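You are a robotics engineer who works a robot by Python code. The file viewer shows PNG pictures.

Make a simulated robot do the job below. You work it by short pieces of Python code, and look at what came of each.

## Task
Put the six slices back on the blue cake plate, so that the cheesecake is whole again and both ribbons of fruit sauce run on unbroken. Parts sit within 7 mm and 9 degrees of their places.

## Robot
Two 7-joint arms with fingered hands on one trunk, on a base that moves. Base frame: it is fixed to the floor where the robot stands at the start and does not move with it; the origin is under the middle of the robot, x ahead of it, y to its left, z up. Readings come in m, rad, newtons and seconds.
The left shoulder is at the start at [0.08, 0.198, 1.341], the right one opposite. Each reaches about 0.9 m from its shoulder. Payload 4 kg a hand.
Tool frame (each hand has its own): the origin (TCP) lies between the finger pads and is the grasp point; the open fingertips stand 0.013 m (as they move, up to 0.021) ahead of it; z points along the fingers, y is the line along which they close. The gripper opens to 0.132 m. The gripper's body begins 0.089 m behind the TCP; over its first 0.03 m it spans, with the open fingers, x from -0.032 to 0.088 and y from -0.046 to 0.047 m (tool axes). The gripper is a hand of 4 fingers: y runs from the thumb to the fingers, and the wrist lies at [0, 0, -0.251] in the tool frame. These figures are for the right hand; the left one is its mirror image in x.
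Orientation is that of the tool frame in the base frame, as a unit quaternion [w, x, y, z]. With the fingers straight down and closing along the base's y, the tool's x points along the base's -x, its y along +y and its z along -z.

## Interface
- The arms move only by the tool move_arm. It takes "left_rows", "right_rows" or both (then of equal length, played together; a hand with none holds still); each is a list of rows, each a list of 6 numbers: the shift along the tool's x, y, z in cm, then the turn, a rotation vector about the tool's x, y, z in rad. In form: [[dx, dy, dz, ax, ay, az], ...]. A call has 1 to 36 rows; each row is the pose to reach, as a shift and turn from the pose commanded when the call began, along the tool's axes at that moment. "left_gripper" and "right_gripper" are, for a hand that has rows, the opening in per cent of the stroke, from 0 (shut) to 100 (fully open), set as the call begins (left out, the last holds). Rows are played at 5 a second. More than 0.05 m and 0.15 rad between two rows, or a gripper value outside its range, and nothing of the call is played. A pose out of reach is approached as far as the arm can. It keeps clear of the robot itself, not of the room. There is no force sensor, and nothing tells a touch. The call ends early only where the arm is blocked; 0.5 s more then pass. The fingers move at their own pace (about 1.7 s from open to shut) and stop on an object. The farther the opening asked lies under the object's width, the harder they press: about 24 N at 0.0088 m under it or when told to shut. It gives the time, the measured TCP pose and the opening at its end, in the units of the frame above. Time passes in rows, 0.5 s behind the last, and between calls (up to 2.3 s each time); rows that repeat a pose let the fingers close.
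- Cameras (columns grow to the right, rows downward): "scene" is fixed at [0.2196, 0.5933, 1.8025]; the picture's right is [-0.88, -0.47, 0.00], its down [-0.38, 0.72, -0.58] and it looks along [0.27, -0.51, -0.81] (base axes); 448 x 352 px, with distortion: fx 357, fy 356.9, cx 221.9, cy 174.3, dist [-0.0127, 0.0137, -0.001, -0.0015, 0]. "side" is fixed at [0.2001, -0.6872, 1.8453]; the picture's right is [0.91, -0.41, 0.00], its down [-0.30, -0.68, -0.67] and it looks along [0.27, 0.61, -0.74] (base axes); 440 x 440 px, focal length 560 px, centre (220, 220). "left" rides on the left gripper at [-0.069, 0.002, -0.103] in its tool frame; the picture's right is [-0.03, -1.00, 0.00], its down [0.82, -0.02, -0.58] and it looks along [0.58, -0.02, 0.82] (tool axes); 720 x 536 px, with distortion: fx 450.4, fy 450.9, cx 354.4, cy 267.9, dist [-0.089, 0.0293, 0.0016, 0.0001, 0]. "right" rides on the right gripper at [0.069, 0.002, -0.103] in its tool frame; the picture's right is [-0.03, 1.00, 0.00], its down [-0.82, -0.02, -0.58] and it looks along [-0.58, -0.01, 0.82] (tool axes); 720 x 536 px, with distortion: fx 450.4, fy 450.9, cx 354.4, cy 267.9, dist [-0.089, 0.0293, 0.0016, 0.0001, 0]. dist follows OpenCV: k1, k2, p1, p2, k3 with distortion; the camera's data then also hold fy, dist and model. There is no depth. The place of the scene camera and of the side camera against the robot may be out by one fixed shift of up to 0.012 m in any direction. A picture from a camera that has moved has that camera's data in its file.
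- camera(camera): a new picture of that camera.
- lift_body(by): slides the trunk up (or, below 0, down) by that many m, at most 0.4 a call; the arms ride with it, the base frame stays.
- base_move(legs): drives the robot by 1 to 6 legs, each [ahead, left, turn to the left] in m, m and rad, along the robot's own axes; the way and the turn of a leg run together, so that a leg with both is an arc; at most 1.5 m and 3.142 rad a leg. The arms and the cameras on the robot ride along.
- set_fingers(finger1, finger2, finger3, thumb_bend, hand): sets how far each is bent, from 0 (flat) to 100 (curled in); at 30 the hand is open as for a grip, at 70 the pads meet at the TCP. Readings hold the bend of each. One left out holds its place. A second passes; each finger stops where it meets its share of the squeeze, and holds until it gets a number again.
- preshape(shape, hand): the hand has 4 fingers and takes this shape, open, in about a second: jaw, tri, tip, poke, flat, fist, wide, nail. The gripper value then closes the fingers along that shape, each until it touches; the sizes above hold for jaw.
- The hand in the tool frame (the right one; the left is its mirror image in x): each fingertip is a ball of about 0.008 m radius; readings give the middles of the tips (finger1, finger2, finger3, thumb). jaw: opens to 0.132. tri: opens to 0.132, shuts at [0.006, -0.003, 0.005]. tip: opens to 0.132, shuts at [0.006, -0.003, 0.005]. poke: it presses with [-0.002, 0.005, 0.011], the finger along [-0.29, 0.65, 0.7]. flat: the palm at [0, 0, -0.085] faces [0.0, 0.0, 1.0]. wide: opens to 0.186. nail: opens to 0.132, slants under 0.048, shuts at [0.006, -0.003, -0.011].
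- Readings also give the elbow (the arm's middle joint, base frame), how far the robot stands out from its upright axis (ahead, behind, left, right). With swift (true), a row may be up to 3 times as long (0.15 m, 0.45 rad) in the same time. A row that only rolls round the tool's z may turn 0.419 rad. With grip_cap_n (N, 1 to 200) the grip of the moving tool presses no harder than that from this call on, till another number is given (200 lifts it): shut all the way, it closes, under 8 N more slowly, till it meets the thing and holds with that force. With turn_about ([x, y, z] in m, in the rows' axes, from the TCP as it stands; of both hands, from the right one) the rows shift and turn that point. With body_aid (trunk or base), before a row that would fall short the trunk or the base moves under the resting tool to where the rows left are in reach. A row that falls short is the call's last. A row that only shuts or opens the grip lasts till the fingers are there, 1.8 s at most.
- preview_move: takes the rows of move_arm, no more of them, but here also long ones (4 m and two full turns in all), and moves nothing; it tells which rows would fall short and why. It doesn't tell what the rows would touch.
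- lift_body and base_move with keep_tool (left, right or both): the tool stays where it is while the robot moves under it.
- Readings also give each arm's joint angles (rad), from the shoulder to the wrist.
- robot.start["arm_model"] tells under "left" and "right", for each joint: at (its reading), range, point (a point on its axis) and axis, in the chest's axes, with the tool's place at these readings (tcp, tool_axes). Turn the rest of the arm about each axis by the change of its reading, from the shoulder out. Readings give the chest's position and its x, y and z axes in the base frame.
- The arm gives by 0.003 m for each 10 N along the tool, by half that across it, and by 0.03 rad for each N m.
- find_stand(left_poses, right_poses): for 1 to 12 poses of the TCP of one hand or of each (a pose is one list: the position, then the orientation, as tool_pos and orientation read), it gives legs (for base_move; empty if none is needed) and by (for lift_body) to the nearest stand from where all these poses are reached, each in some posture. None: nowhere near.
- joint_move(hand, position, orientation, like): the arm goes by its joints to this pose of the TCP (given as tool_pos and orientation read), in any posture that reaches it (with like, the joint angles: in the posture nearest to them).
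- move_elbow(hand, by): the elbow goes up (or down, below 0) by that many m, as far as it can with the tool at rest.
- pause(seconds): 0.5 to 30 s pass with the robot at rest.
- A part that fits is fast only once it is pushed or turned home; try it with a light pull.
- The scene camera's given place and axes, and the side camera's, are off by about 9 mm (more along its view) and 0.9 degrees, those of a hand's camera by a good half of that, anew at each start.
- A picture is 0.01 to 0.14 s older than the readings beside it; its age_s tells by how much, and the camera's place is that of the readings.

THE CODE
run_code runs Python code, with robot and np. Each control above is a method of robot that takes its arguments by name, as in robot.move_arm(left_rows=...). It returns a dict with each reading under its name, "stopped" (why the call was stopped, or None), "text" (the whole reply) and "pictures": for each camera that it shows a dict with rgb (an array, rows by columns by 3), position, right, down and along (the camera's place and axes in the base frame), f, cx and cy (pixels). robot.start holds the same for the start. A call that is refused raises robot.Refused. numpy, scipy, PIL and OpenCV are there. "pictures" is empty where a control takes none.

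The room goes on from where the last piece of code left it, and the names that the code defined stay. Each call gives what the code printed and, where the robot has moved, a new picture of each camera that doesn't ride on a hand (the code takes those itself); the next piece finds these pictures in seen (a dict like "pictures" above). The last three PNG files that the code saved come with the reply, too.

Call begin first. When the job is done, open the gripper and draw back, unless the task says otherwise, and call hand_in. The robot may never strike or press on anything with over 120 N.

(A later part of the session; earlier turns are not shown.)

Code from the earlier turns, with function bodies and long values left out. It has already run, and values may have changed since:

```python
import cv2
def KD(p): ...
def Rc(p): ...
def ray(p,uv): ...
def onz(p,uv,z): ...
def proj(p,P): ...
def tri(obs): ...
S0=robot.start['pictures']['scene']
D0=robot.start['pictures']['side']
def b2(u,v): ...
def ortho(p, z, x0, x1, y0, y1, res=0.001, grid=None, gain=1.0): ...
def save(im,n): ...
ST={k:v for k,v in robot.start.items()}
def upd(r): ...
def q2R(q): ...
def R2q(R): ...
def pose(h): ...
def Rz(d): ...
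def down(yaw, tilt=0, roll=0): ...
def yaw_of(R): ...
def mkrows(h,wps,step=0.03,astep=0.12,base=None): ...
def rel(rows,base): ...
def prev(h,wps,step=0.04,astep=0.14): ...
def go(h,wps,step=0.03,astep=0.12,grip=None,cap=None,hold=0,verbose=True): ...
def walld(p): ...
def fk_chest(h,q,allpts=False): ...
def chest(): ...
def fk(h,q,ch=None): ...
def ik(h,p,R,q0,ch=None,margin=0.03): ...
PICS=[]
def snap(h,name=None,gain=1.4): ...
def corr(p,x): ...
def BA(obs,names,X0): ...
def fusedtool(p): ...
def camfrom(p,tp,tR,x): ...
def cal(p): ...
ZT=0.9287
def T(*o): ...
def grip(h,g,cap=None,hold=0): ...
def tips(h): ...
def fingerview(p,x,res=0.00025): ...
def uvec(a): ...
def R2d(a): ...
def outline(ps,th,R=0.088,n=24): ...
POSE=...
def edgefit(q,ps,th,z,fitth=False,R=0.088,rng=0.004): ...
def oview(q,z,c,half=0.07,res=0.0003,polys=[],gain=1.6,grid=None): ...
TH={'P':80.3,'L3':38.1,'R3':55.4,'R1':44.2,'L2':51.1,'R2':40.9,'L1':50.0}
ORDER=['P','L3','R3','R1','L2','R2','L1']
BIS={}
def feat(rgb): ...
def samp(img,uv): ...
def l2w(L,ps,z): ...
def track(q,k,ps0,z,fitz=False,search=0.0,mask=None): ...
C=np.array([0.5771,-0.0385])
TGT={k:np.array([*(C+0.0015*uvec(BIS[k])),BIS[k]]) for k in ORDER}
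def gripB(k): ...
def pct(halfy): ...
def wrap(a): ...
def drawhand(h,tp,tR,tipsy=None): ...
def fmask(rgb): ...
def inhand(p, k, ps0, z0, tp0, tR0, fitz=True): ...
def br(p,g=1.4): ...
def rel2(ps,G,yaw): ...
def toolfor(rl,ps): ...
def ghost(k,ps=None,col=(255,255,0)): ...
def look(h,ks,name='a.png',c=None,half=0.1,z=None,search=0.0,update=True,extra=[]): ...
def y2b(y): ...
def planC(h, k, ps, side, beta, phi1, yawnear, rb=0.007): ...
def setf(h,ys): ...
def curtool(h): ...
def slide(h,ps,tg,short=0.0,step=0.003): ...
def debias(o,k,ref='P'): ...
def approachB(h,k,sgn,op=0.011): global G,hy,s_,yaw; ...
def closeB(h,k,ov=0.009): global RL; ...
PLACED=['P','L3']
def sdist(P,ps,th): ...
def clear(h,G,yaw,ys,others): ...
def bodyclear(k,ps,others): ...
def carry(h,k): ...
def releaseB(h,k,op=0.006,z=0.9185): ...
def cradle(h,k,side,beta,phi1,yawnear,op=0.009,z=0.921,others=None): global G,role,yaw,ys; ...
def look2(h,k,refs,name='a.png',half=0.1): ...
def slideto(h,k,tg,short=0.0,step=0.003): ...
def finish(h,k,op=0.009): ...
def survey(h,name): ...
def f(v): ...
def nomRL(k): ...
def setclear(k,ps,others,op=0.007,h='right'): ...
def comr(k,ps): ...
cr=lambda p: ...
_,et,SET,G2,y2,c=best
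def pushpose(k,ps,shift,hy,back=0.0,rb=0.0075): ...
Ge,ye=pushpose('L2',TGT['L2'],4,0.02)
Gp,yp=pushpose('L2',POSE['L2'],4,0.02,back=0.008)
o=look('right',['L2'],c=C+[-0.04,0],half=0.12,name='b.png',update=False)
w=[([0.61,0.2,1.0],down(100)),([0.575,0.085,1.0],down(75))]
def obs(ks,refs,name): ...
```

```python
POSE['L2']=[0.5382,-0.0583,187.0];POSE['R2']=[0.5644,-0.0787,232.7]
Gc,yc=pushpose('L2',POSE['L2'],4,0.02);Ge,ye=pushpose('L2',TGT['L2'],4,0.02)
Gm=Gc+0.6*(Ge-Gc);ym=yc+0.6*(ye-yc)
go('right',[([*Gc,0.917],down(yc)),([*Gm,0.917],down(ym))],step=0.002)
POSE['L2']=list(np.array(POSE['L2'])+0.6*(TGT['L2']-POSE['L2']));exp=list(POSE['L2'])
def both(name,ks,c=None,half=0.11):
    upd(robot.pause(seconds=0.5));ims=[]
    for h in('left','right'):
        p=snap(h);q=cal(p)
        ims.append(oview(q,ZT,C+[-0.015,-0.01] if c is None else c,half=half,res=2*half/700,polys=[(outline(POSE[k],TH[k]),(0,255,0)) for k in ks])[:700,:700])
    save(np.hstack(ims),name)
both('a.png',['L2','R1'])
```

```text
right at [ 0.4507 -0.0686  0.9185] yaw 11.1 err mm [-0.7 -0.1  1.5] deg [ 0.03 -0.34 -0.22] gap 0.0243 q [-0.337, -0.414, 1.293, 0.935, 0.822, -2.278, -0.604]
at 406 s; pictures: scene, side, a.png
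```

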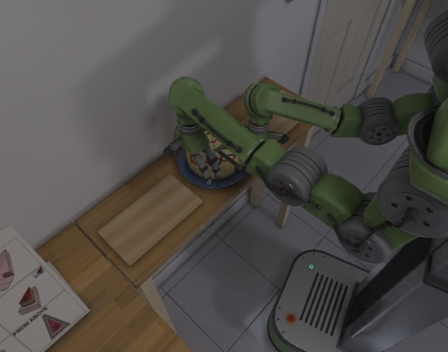

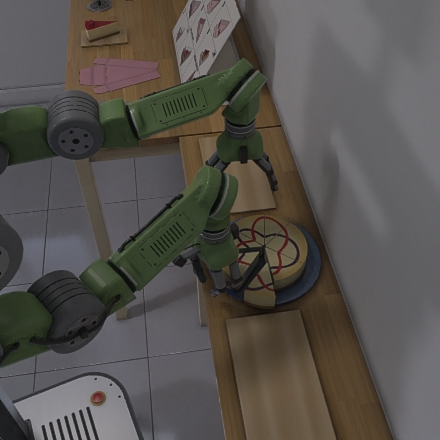

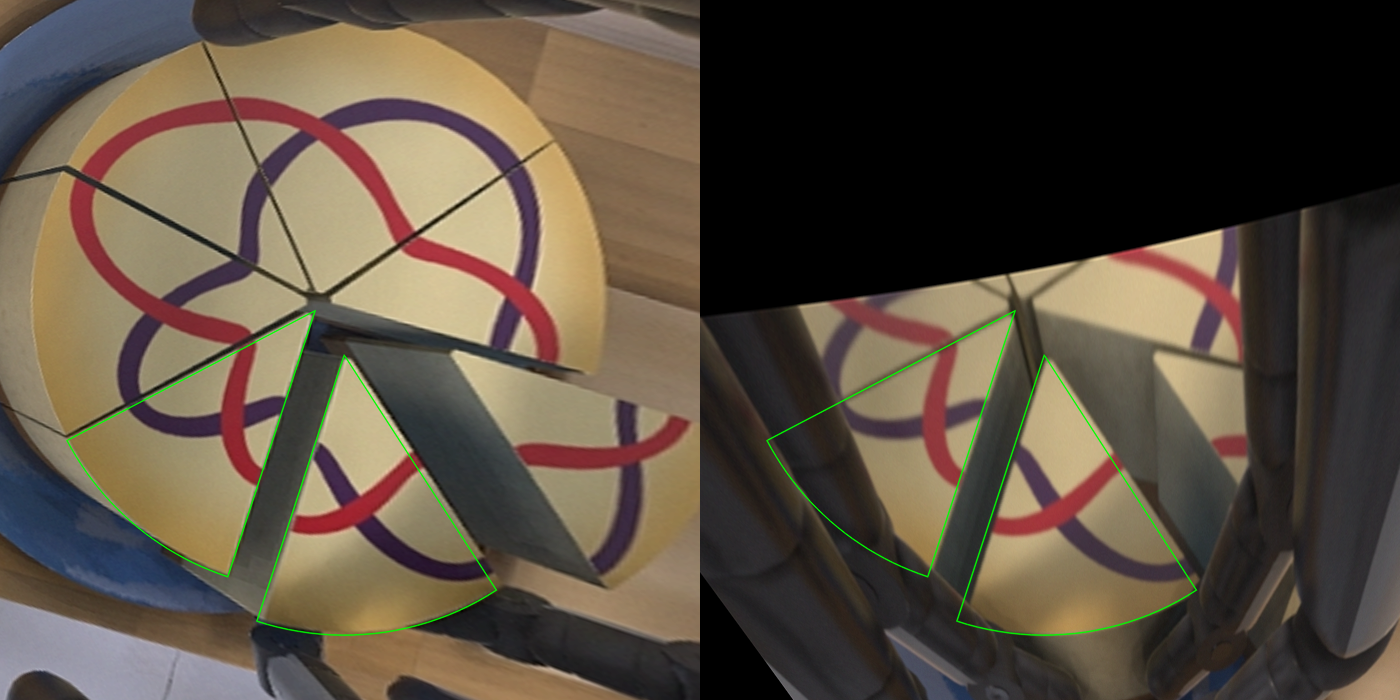

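```python
d=(Ge-Gm)/np.linalg.norm(Ge-Gm)
go('right',[([*(Ge-0.003*d),0.917],down(ye))],step=0.002)
POSE['L2']=list(TGT['L2']-np.r_[0.003*d,0])
both('a.png',[])
obs(['L2'],['R1','L1','P'],'b.png')
```

```text
right at [ 0.4638 -0.0634  0.9169] yaw 11.6 err mm [-0.  -1.  -0.1] deg [-0.1  -0.13 -0.01] gap 0.0241 q [-0.34, -0.346, 1.264, 0.888, 0.815, -2.267, -0.614]
R1 [  0.5747  -0.037  139.6476] res 0.041 seen 0.99 | to target: apex [-0.7  0.1] mid [-0.3  0.5] deg -0.6
L1 [  0.5775  -0.0402 279.8399] res 0.061 seen 0.96 | to target: apex [ 0.2 -0.3] mid [ 0.9 -0.1] deg 0.8
P [  0.5793  -0.0386 -15.8638] res 0.061 seen 0.94 | to target: apex [0.7 0.3] mid [0.7 0.2] deg -0.1
L2 [  0.5744  -0.0409 189.0716] res 0.036 seen 0.85 | to target: apex [-1.2 -2.2] mid [-1.  -3.6] deg 1.5
bias [0.6 0.3]
L2 off by [-1.8 -2.5] deg 1.5
at 409 s; pictures: scene, side, a.png, b.png
```

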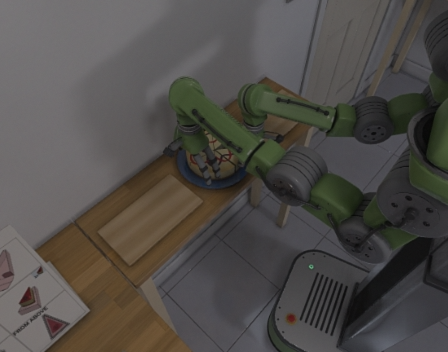

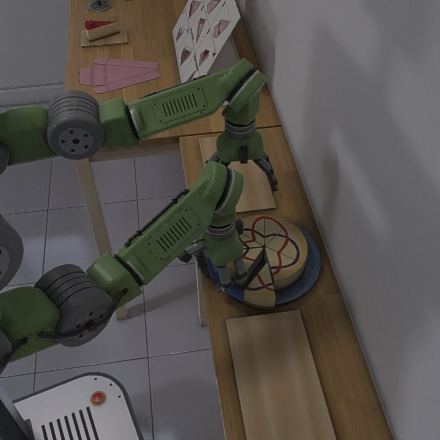

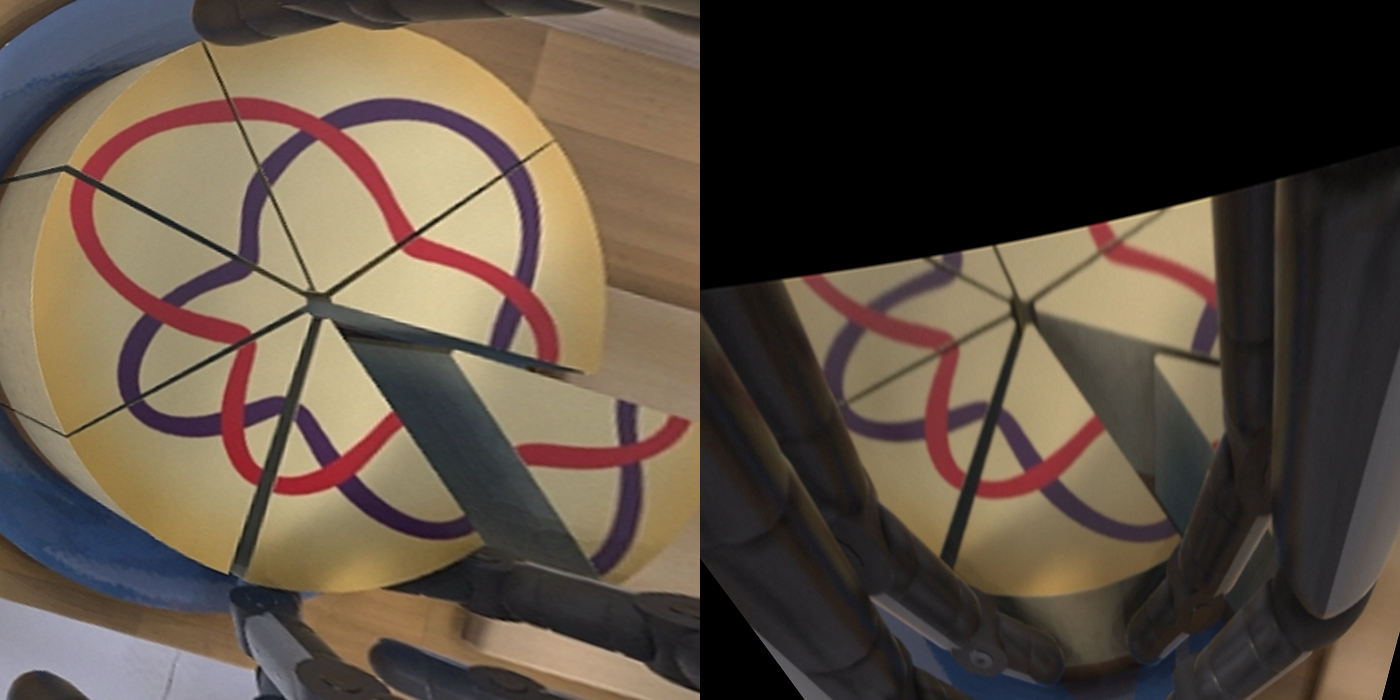

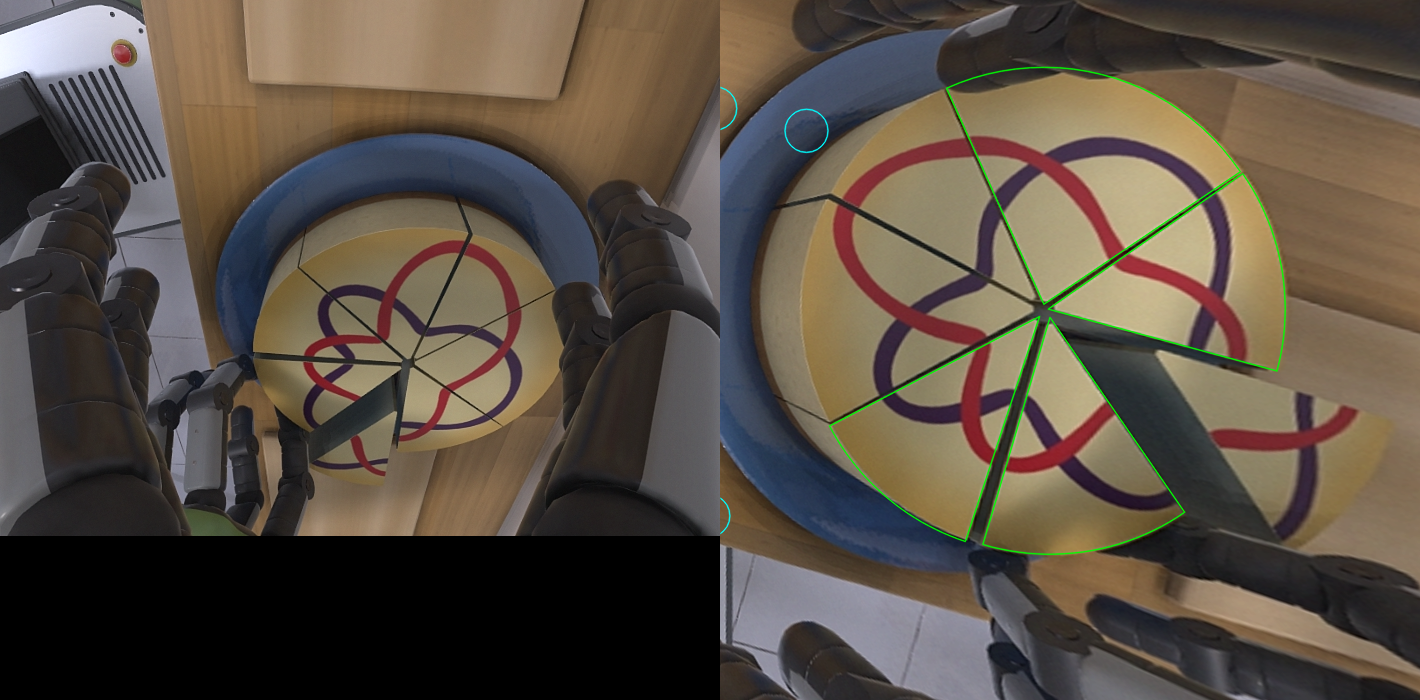

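```python
G,y,z=curtool('right')
go('right',[([*(G+[0.0012,0.0034]),0.917],down(y-1.0))],step=0.001)
obs(['L2'],['R1','L1','P'],'b.png')
```

```text
right at [ 0.4647 -0.0592  0.9171] yaw 10.7 err mm [-0.3 -0.2  0.1] deg [-0.11 -0.01  0.07] gap 0.0241 q [-0.347, -0.335, 1.265, 0.874, 0.817, -2.267, -0.592]
R1 [  0.5748  -0.037  139.6628] res 0.042 seen 0.99 | to target: apex [-0.6  0.1] mid [-0.3  0.5] deg -0.6
L1 [  0.5775  -0.0402 279.8674] res 0.062 seen 0.97 | to target: apex [ 0.1 -0.2] mid [ 0.9 -0.1] deg 0.8
P [  0.5793  -0.0386 -15.8615] res 0.061 seen 0.94 | to target: apex [0.7 0.3] mid [0.7 0.2] deg -0.1
L2 [  0.5755  -0.0403 188.6936] res 0.032 seen 0.84 | to target: apex [-0.1 -1.6] mid [ 0.  -2.7] deg 1.1
bias [0.6 0.3]
L2 off by [-0.7 -2. ] deg 1.1
at 411 s; pictures: scene, side, b.png
```

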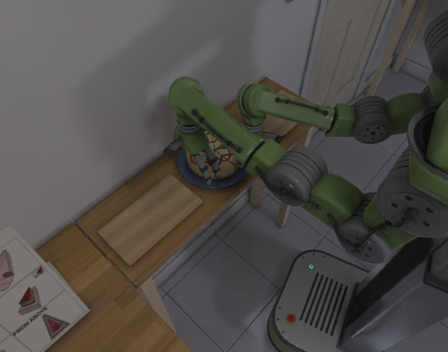

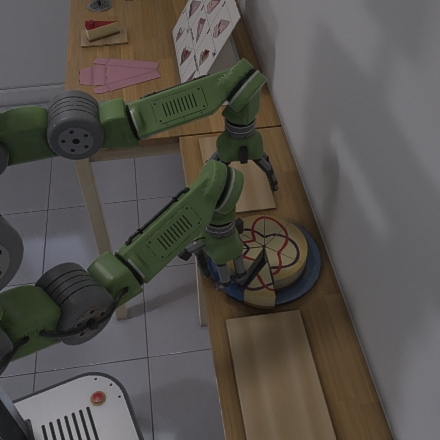

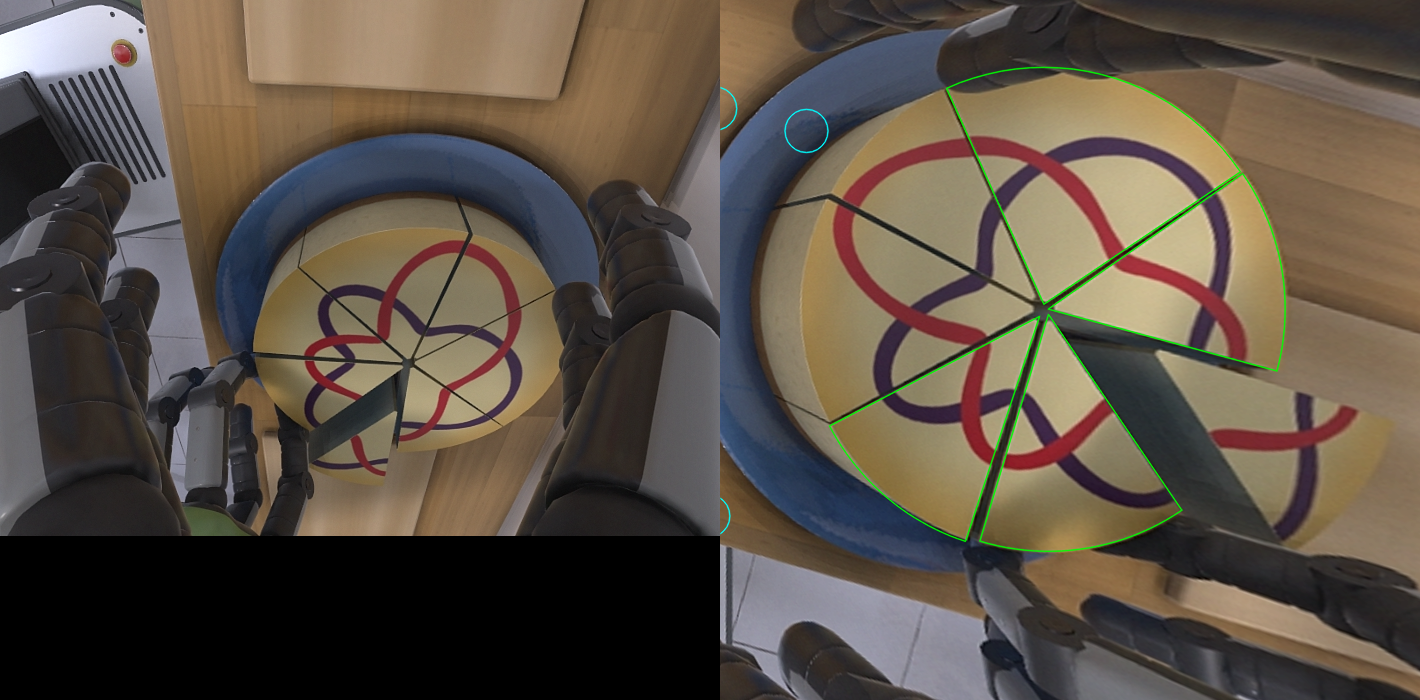

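```python
if 'L2' not in PLACED: PLACED.append('L2')
G,y,z=curtool('right')
Gb=G+0.010*uvec(190)
go('right',[([*Gb,0.917],down(y)),([*Gb,0.962],down(y))],step=0.008)
POSE['R2']=[0.5644,-0.0787,232.7]
Gp,yp=pushpose('R2',POSE['R2'],4,0.016,back=0.008);Gc,yc=pushpose('R2',POSE['R2'],4,0.016)
TR=TGT['R2']+[0.0003,-0.0008,0.5]
Ge,ye=pushpose('R2',TR,4,0.016)
print(Gp,yp,clear('right',Gp,yp,[0.016]*4,PLACED+['R2']),clear('right',Ge,ye,[0.016]*4,PLACED))
go('right',[([*Gp,0.962],down(yp))],grip=pct(0.016),hold=2)
go('right',[([*Gp,0.917],down(yp))],step=0.008);print(tips('right').round(1).tolist())
both('a.png',['R2'],c=C+[-0.01,-0.04])
Gm=Gc+0.65*(Ge-Gc);ym=yc+0.65*(ye-yc)
go('right',[([*Gc,0.917],down(yc)),([*Gm,0.917],down(ym))],step=0.002)
POSE['R2']=list(np.array(POSE['R2'])+0.65*(TR-POSE['R2']))
both('b.png',['R2'],c=C+[-0.01,-0.04])
```

```text
right at [ 0.4549 -0.0605  0.9616] yaw 10.8 err mm [-0.3  0.3 -0.4] deg [-0.1  -0.12  0.18] gap 0.0242 q [-0.353, -0.414, 1.44, 0.859, 0.915, -2.41, -0.489]
[ 0.4984 -0.1791] 56.69999999999999 [42.6  6.9  6.9 42.6] [39.3  3.8  0.6 36.5]
right at [ 0.4982 -0.1811  0.9622] yaw 56.9 err mm [-0.2 -2.   0.2] deg [0.2  0.11 0.17] gap 0.0162 q [-0.042, -0.229, 1.197, 0.993, 1.037, -2.564, -1.485]
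right at [ 0.5002 -0.1794  0.9177] yaw 56.7 err mm [ 1.8 -0.3  0.7] deg [0.05 0.16 0.02] gap 0.0162 q [-0.044, -0.197, 1.031, 1.049, 0.915, -2.405, -1.604]
[[18.3, 15.2, 5.1], [-18.5, 16.6, 4.4], [-17.8, -16.1, 5.2], [18.1, -16.6, 4.4]]
right at [ 0.512  -0.1488  0.918 ] yaw 57.6 err mm [-0.2 -0.2  1. ] deg [0.15 0.21 0.03] gap 0.0162 q [-0.112, -0.129, 1.005, 0.99, 0.897, -2.379, -1.571]
at 421 s; pictures: scene, side, a.png, b.png
```

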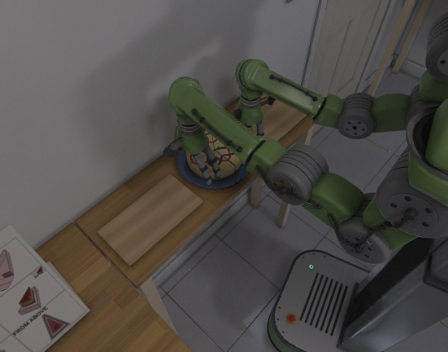

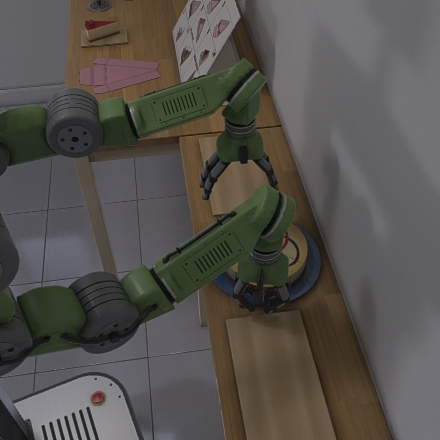

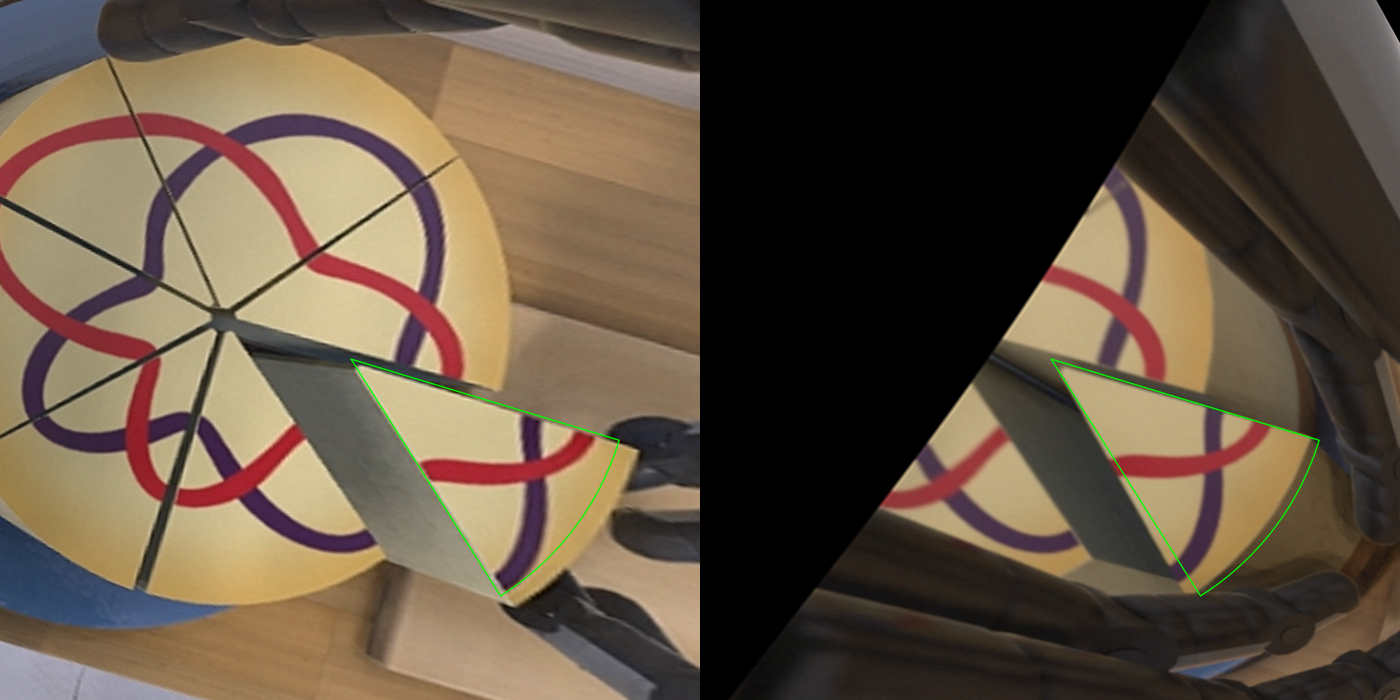

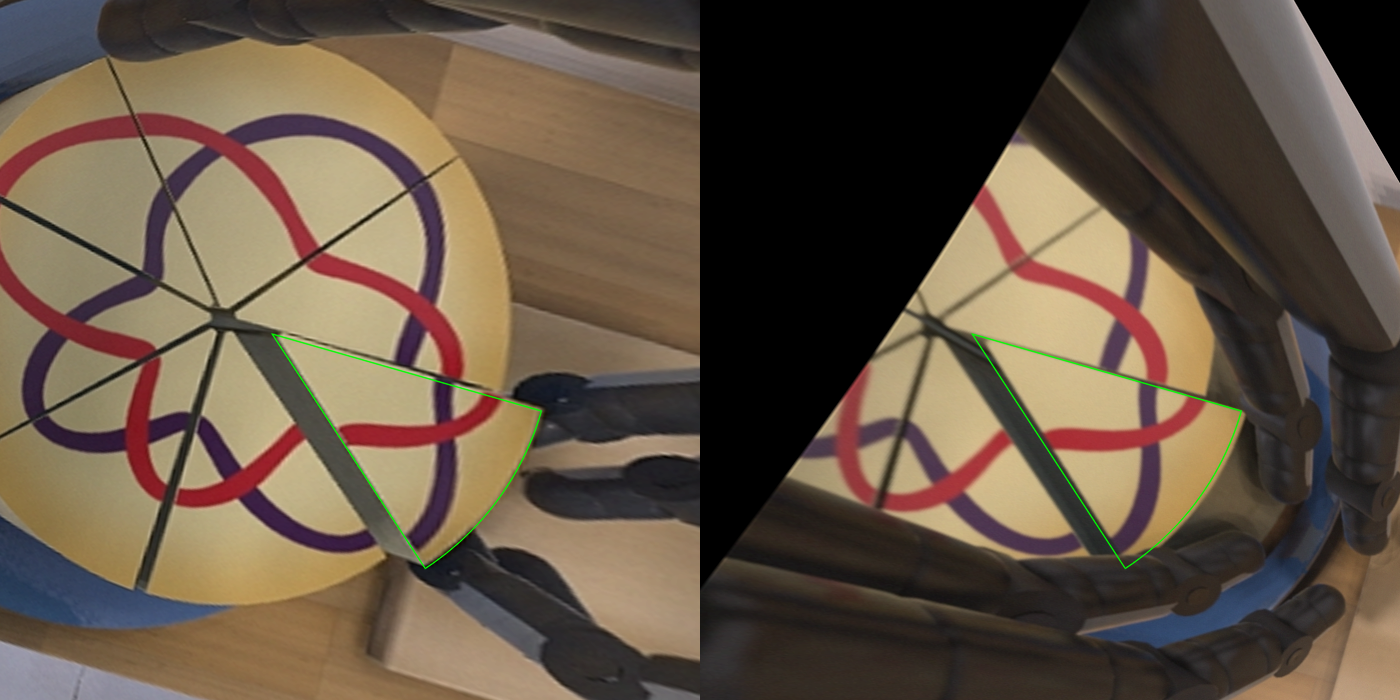

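```python
d=(Ge-Gm)/np.linalg.norm(Ge-Gm)
go('right',[([*(Ge-0.0025*d),0.917],down(ye))],step=0.0015)
POSE['R2']=list(TR-np.r_[0.0025*d,0])
both('a.png',[],c=C+[-0.005,-0.02])
obs(['L2','R2'],['R1','L1','P'],'b.png')
```

```text
right at [ 0.5169 -0.1384  0.9166] yaw 58.3 err mm [ 0.6 -0.4 -0.4] deg [0.04 0.16 0.15] gap 0.0162 q [-0.136, -0.103, 0.993, 0.969, 0.888, -2.368, -1.562]
R1 [  0.5747  -0.0371 139.5682] res 0.057 seen 0.99 | to target: apex [-0.7 -0. ] mid [-0.3  0.5] deg -0.7
L1 [  0.5775  -0.0402 279.7199] res 0.063 seen 0.99 | to target: apex [ 0.2 -0.2] mid [ 0.9 -0.1] deg 0.7
P [  0.5793  -0.0386 -15.8502] res 0.061 seen 0.94 | to target: apex [0.7 0.3] mid [0.7 0.3] deg -0.1
L2 [  0.5755  -0.0403 188.6796] res 0.066 seen 1.00 | to target: apex [-0.1 -1.6] mid [ 0.1 -2.7] deg 1.1
R2 [  0.5773  -0.0427 233.5145] res 0.065 seen 0.95 | to target: apex [ 1.1 -3. ] mid [ 1.1 -2.9] deg -0.1
bias [0.6 0.3]
L2 off by [-0.7 -2. ] deg 1.1
R2 off by [ 0.6 -3.3] deg -0.1
at 424 s; pictures: scene, side, a.png, b.png
```

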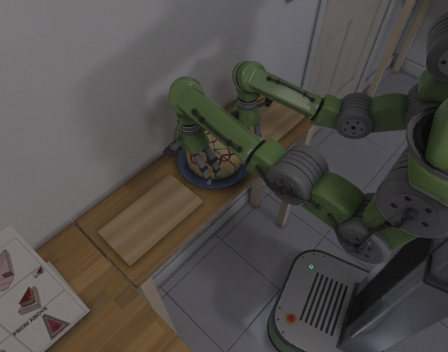

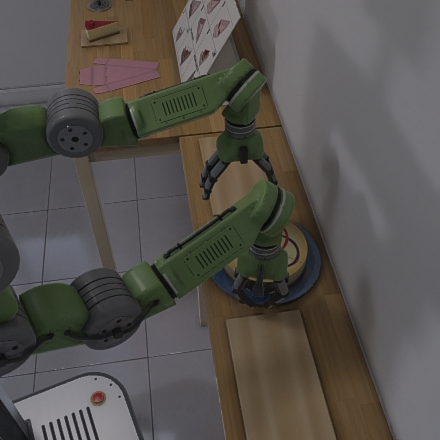

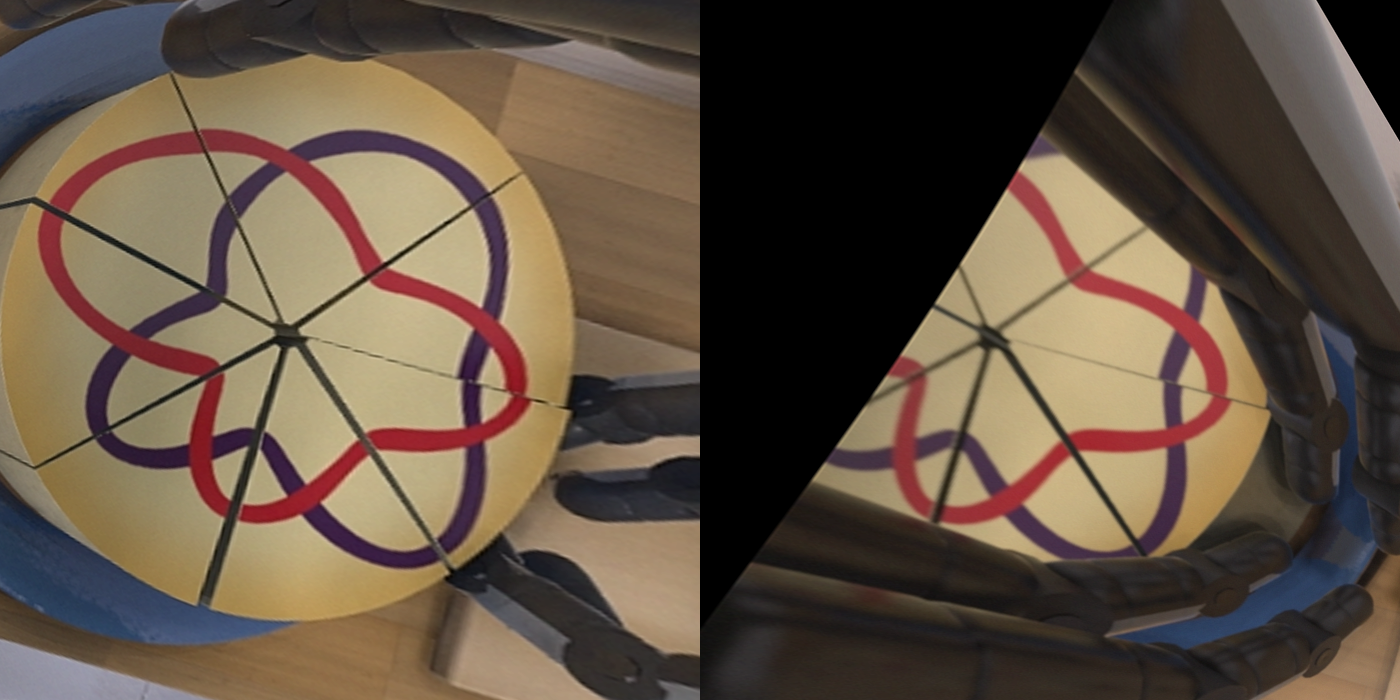

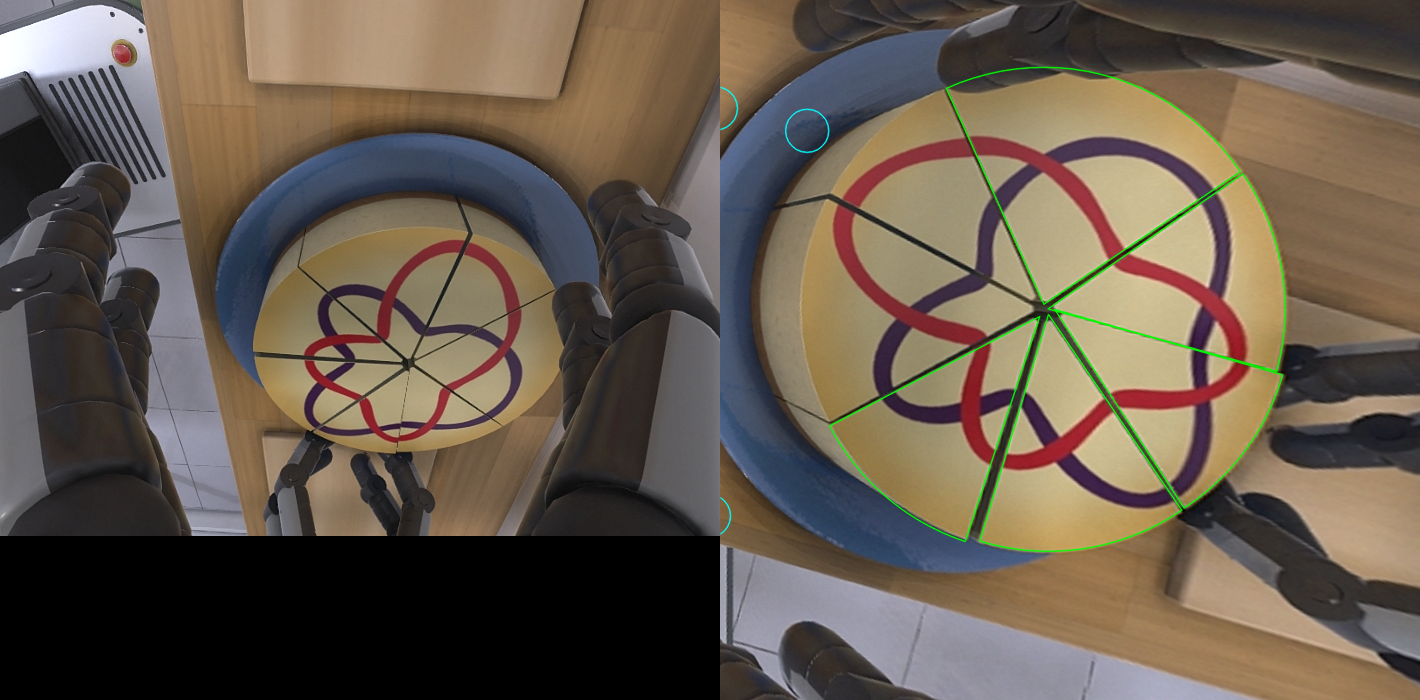

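```python
G,y,z=curtool('right')
go('right',[([*(G+0.0018*uvec(85)),0.917],down(y))],step=0.001)
obs(['L2','R2'],['R1','L1','P'],None)
G,y,z=curtool('right');Gb=G+0.012*uvec(237)
go('right',[([*Gb,0.917],down(y)),([*Gb,0.975],down(y))],step=0.008)
go('right',[([0.45,-0.42,0.995],down(-15))],grip=100)
PLACED=list(ORDER)
go('left',[([0.565,-0.035,1.02],down(165))])
def final(h,name):
    o=look(h,ORDER,c=C,half=0.135,name=name,update=False)
    for k in ORDER[1:]:
        ps=debias(o,k);cen=np.array([[0.057,0]]);whole=[*POSE['P'][:2],BIS[k]]
        print(k,'mid off target mm',np.round(np.linalg.norm(l2w(cen,ps,0)-l2w(cen,TGT[k],0))*1000,1),'off gapless cake about P',np.round(np.linalg.norm(l2w(cen,ps,0)-l2w(cen,whole,0))*1000,1),'deg',round(wrap(ps[2]-BIS[k]),1))
    return o
o=final('left','a.png')
save(oview(cal(PICS[-1]),ZT,C,half=0.105,res=0.0002,gain=1.4),'b.png')
```

```text
right at [ 0.5158 -0.1362  0.9184] yaw 58.3 err mm [-0.7  0.1  1.4] deg [0.2  0.11 0.15] gap 0.0162 q [-0.14, -0.103, 0.997, 0.969, 0.89, -2.37, -1.559]
R1 [  0.5747  -0.0371 139.5378] res 0.059 seen 0.99 | to target: apex [-0.7 -0. ] mid [-0.3  0.5] deg -0.7
L1 [  0.5776  -0.0402 279.6978] res 0.063 seen 0.99 | to target: apex [ 0.3 -0.3] mid [ 0.9 -0.2] deg 0.6
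P [  0.5793  -0.0386 -15.8801] res 0.061 seen 0.94 | to target: apex [0.8 0.3] mid [0.8 0.2] deg -0.1
L2 [  0.5756  -0.0404 188.7057] res 0.075 seen 1.00 | to target: apex [-0.1 -1.7] mid [ 0.1 -2.7] deg 1.1
R2 [  0.5775  -0.0412 233.5183] res 0.067 seen 0.95 | to target: apex [ 1.3 -1.5] mid [ 1.2 -1.5] deg -0.1
bias [0.6 0.3]
L2 off by [-0.7 -2. ] deg 1.1
R2 off by [ 0.7 -1.8] deg -0.1
right at [ 0.5106 -0.1458  0.9748] yaw 58.3 err mm [ 0.6  0.5 -0.2] deg [0.2  0.11 0.15] gap 0.0162 q [-0.119, -0.173, 1.23, 0.904, 1.04, -2.569, -1.428]
right at [ 0.4495 -0.4212  0.9935] yaw -14.9 err mm [-0.5 -1.2 -1.5] deg [ 0.55 -0.19  0.07] gap 0.1314 q [0.548, -0.232, 1.454, 0.719, 1.009, -2.52, -0.857]
left at [ 0.5657 -0.0357  1.0199] yaw 164.9 err mm [ 0.7 -0.7 -0.1] deg [ 0.01  0.11 -0.06] gap 0.1312 q [-0.447, 0.403, 0.918, 0.616, 2.143, 2.515, 0.759]
P [  0.5791  -0.0395 -15.8473] res 0.059 seen 1.00 | to target: apex [ 0.5 -0.6] mid [ 0.5 -0.6] deg -0.0
L3 [ 0.5786 -0.0384 43.3803] res 0.019 seen 1.00 | to target: apex [ 0.4 -0.9] mid [ 0.4 -0.9] deg -0.0
R3 [ 0.5771 -0.0379 90.4019] res 0.039 seen 1.00 | to target: apex [ 0.  -0.9] mid [-0.2 -0.9] deg 0.3
R1 [  0.5748  -0.038  139.688 ] res 0.051 seen 0.82 | to target: apex [-0.6 -0.9] mid [-0.2 -0.5] deg -0.6
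L2 [  0.5757  -0.041  188.8239] res 0.023 seen 0.82 | to target: apex [ 0.1 -2.3] mid [ 0.3 -3.5] deg 1.2
R2 [  0.5775  -0.0416 233.7398] res 0.049 seen 1.00 | to target: apex [ 1.3 -1.8] mid [ 1.4 -1.9] deg 0.1
L1 [  0.5777  -0.0408 279.6945] res 0.033 seen 1.00 | to target: apex [ 0.3 -0.8] mid [ 0.9 -0.7] deg 0.6
L3 mid off target mm 0.3 off gapless cake about P 1.2 deg -0.0
R3 mid off target mm 0.8 off gapless cake about P 2.8 deg 0.3
R1 mid off target mm 0.7 off gapless cake about P 4.4 deg -0.3
L2 mid off target mm 2.9 off gapless cake about P 4.2 deg 1.2
R2 mid off target mm 1.6 off gapless cake about P 2.6 deg 0.1
L1 mid off target mm 0.5 off gapless cake about P 1.4 deg 0.6
at 434 s; pictures: scene, side, a.png, b.png
```

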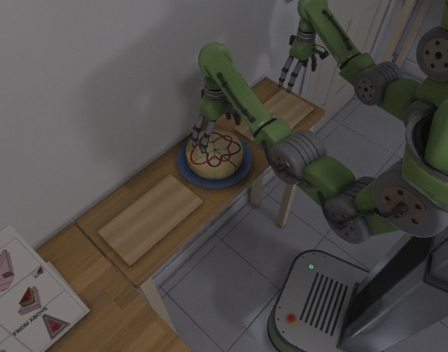

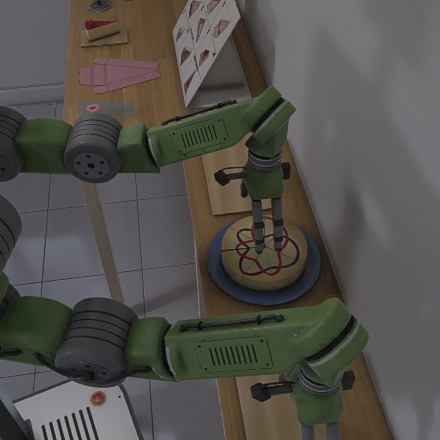

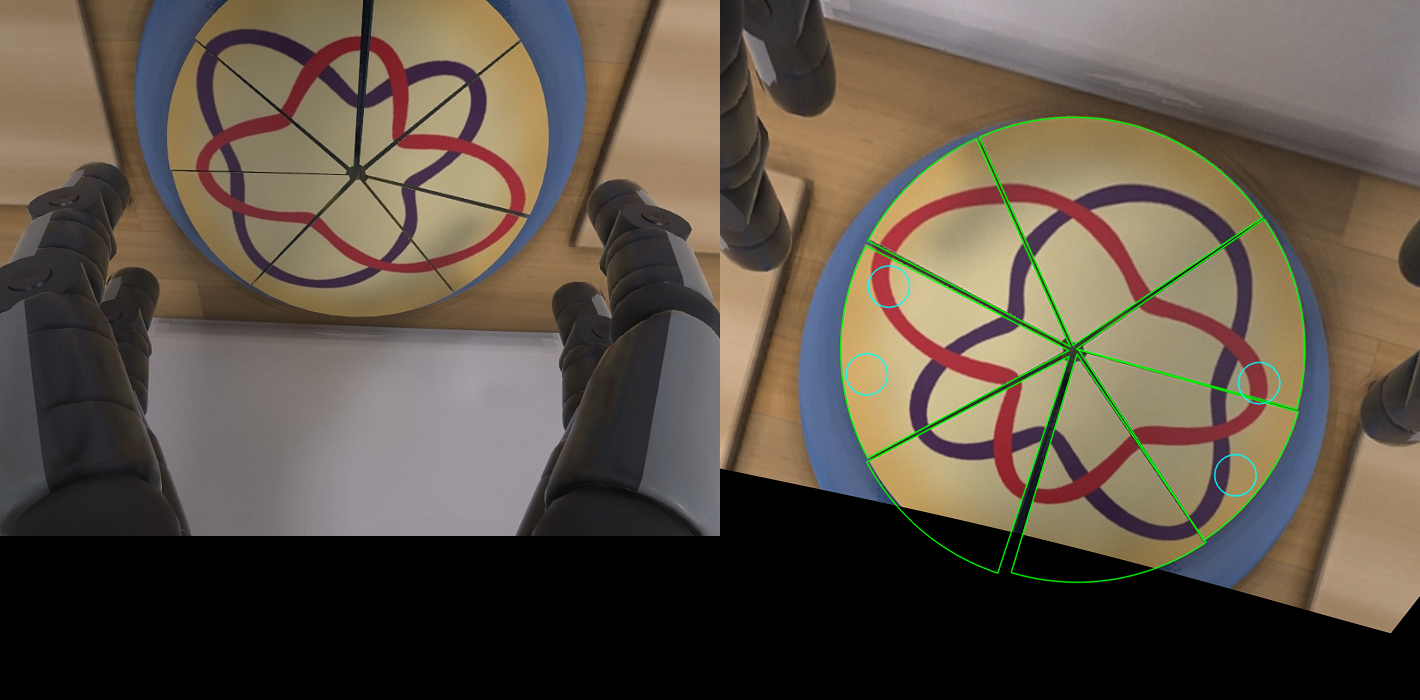

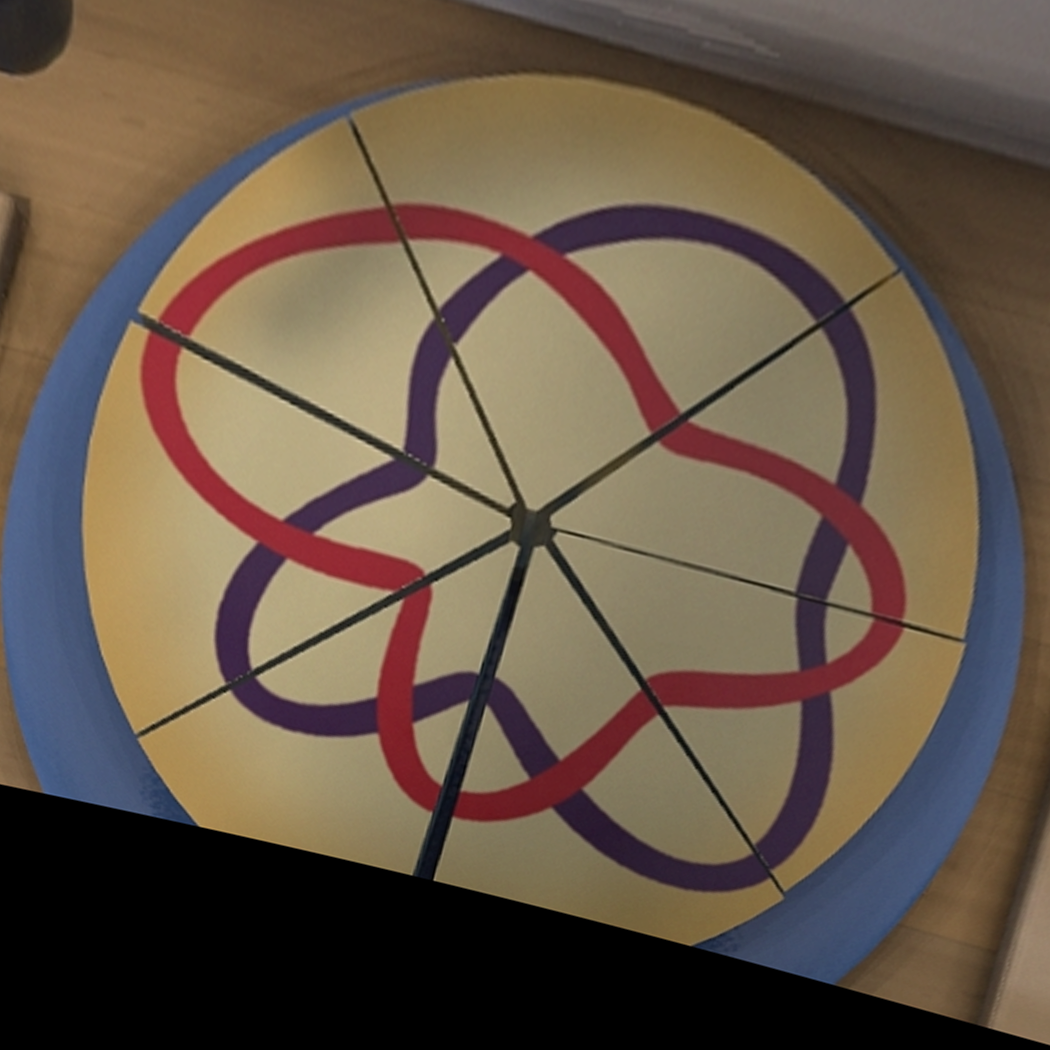

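```python
go('left',[([0.53,-0.025,1.02],down(165))])
o=final('left',None);save(br(PICS[-1]),'b.png')
go('left',[([0.56,0.33,1.03],down(165))],grip=100)
upd(robot.pause(seconds=3))
s=snap('scene');d=snap('side')
A=np.hstack([cv2.resize(br(x,1.5),None,fx=1.5,fy=1.5) for x in(S0,s)]);B=np.hstack([cv2.resize(br(x,1.5),(672,672)) for x in(D0,d)])
save(np.vstack([A,B]),'a.png')
print(ST['left_finger_gap'],ST['right_finger_gap'],ST['left_tool_pos'],ST['right_tool_pos'])
```

```text
left at [ 0.5305 -0.0241  1.0206] yaw 164.9 err mm [0.5 0.9 0.6] deg [ 0.1  -0.13 -0.06] gap 0.1312 q [-0.457, 0.199, 1.103, 0.679, 2.07, 2.608, 0.695]
P [  0.5799  -0.0396 -15.9049] res 0.052 seen 0.98 | to target: apex [ 1.3 -0.7] mid [ 1.3 -0.8] deg -0.1
L3 [ 0.5794 -0.0383 43.1351] res 0.019 seen 1.00 | to target: apex [ 1.2 -0.9] mid [ 1.3 -1.1] deg -0.3
R3 [ 0.5778 -0.0378 90.4266] res 0.034 seen 1.00 | to target: apex [ 0.7 -0.8] mid [ 0.4 -0.8] deg 0.3
R1 [  0.5754  -0.0379 139.6839] res 0.040 seen 0.97 | to target: apex [-0.1 -0.8] mid [ 0.3 -0.4] deg -0.6
L2 [  0.5762  -0.0411 188.713 ] res 0.022 seen 0.98 | to target: apex [ 0.5 -2.4] mid [ 0.7 -3.5] deg 1.1
R2 [  0.5779  -0.0418 233.7601] res 0.045 seen 1.00 | to target: apex [ 1.7 -2.1] mid [ 1.9 -2.2] deg 0.2
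L1 [  0.5783  -0.0411 279.6612] res 0.042 seen 1.00 | to target: apex [ 1.  -1.1] mid [ 1.6 -1. ] deg 0.6
L3 mid off target mm 0.4 off gapless cake about P 1.1 deg -0.3
R3 mid off target mm 0.9 off gapless cake about P 3.0 deg 0.3
R1 mid off target mm 1.0 off gapless cake about P 4.7 deg -0.3
L2 mid off target mm 2.9 off gapless cake about P 4.4 deg 1.1
R2 mid off target mm 1.6 off gapless cake about P 2.9 deg 0.2
L1 mid off target mm 0.4 off gapless cake about P 1.7 deg 0.6
left at [0.5616 0.3292 1.029 ] yaw 164.8 err mm [ 1.6 -0.8 -1. ] deg [-0.08  0.24 -0.17] gap 0.1312 q [0.269, 0.161, 1.236, 0.548, 2.133, 2.531, 0.03]
0.1312 0.1314 [0.5615, 0.329, 1.0291] [0.4505, -0.4199, 0.9952]
at 442 s; pictures: scene, side, b.png, a.png
```

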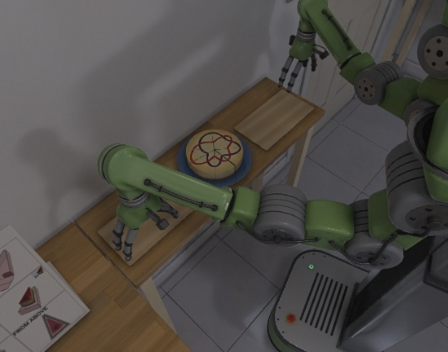

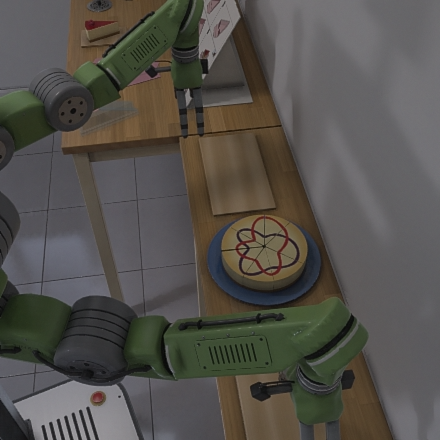

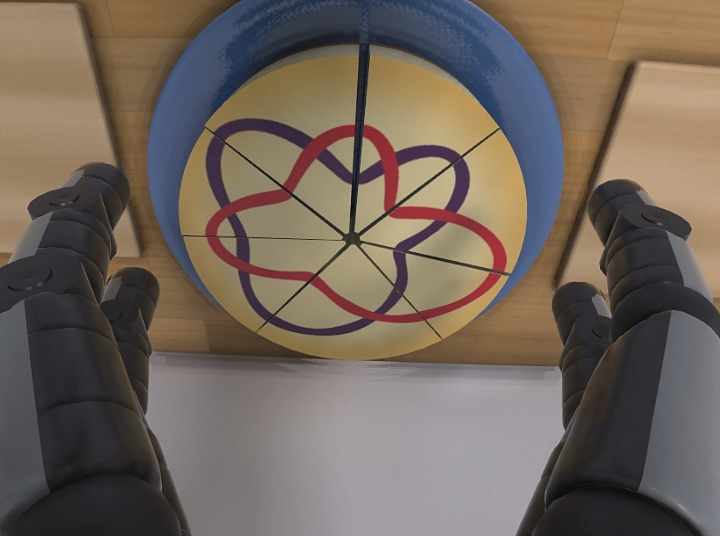

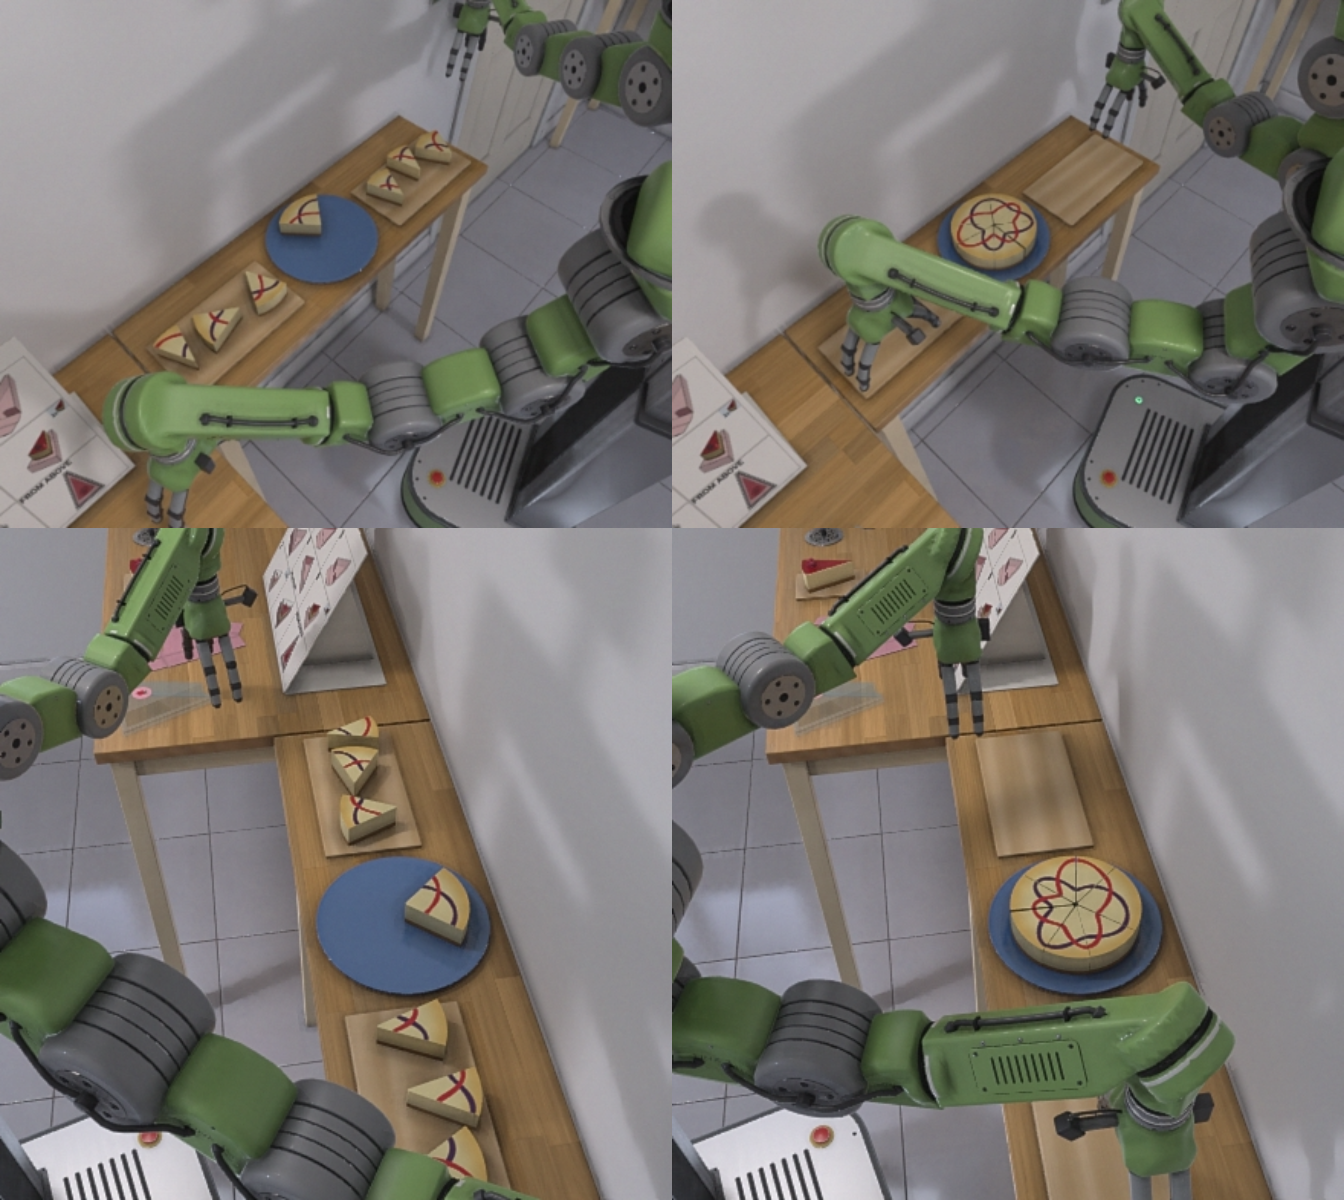

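Request:
hand_in()

```text
Handed in.
```

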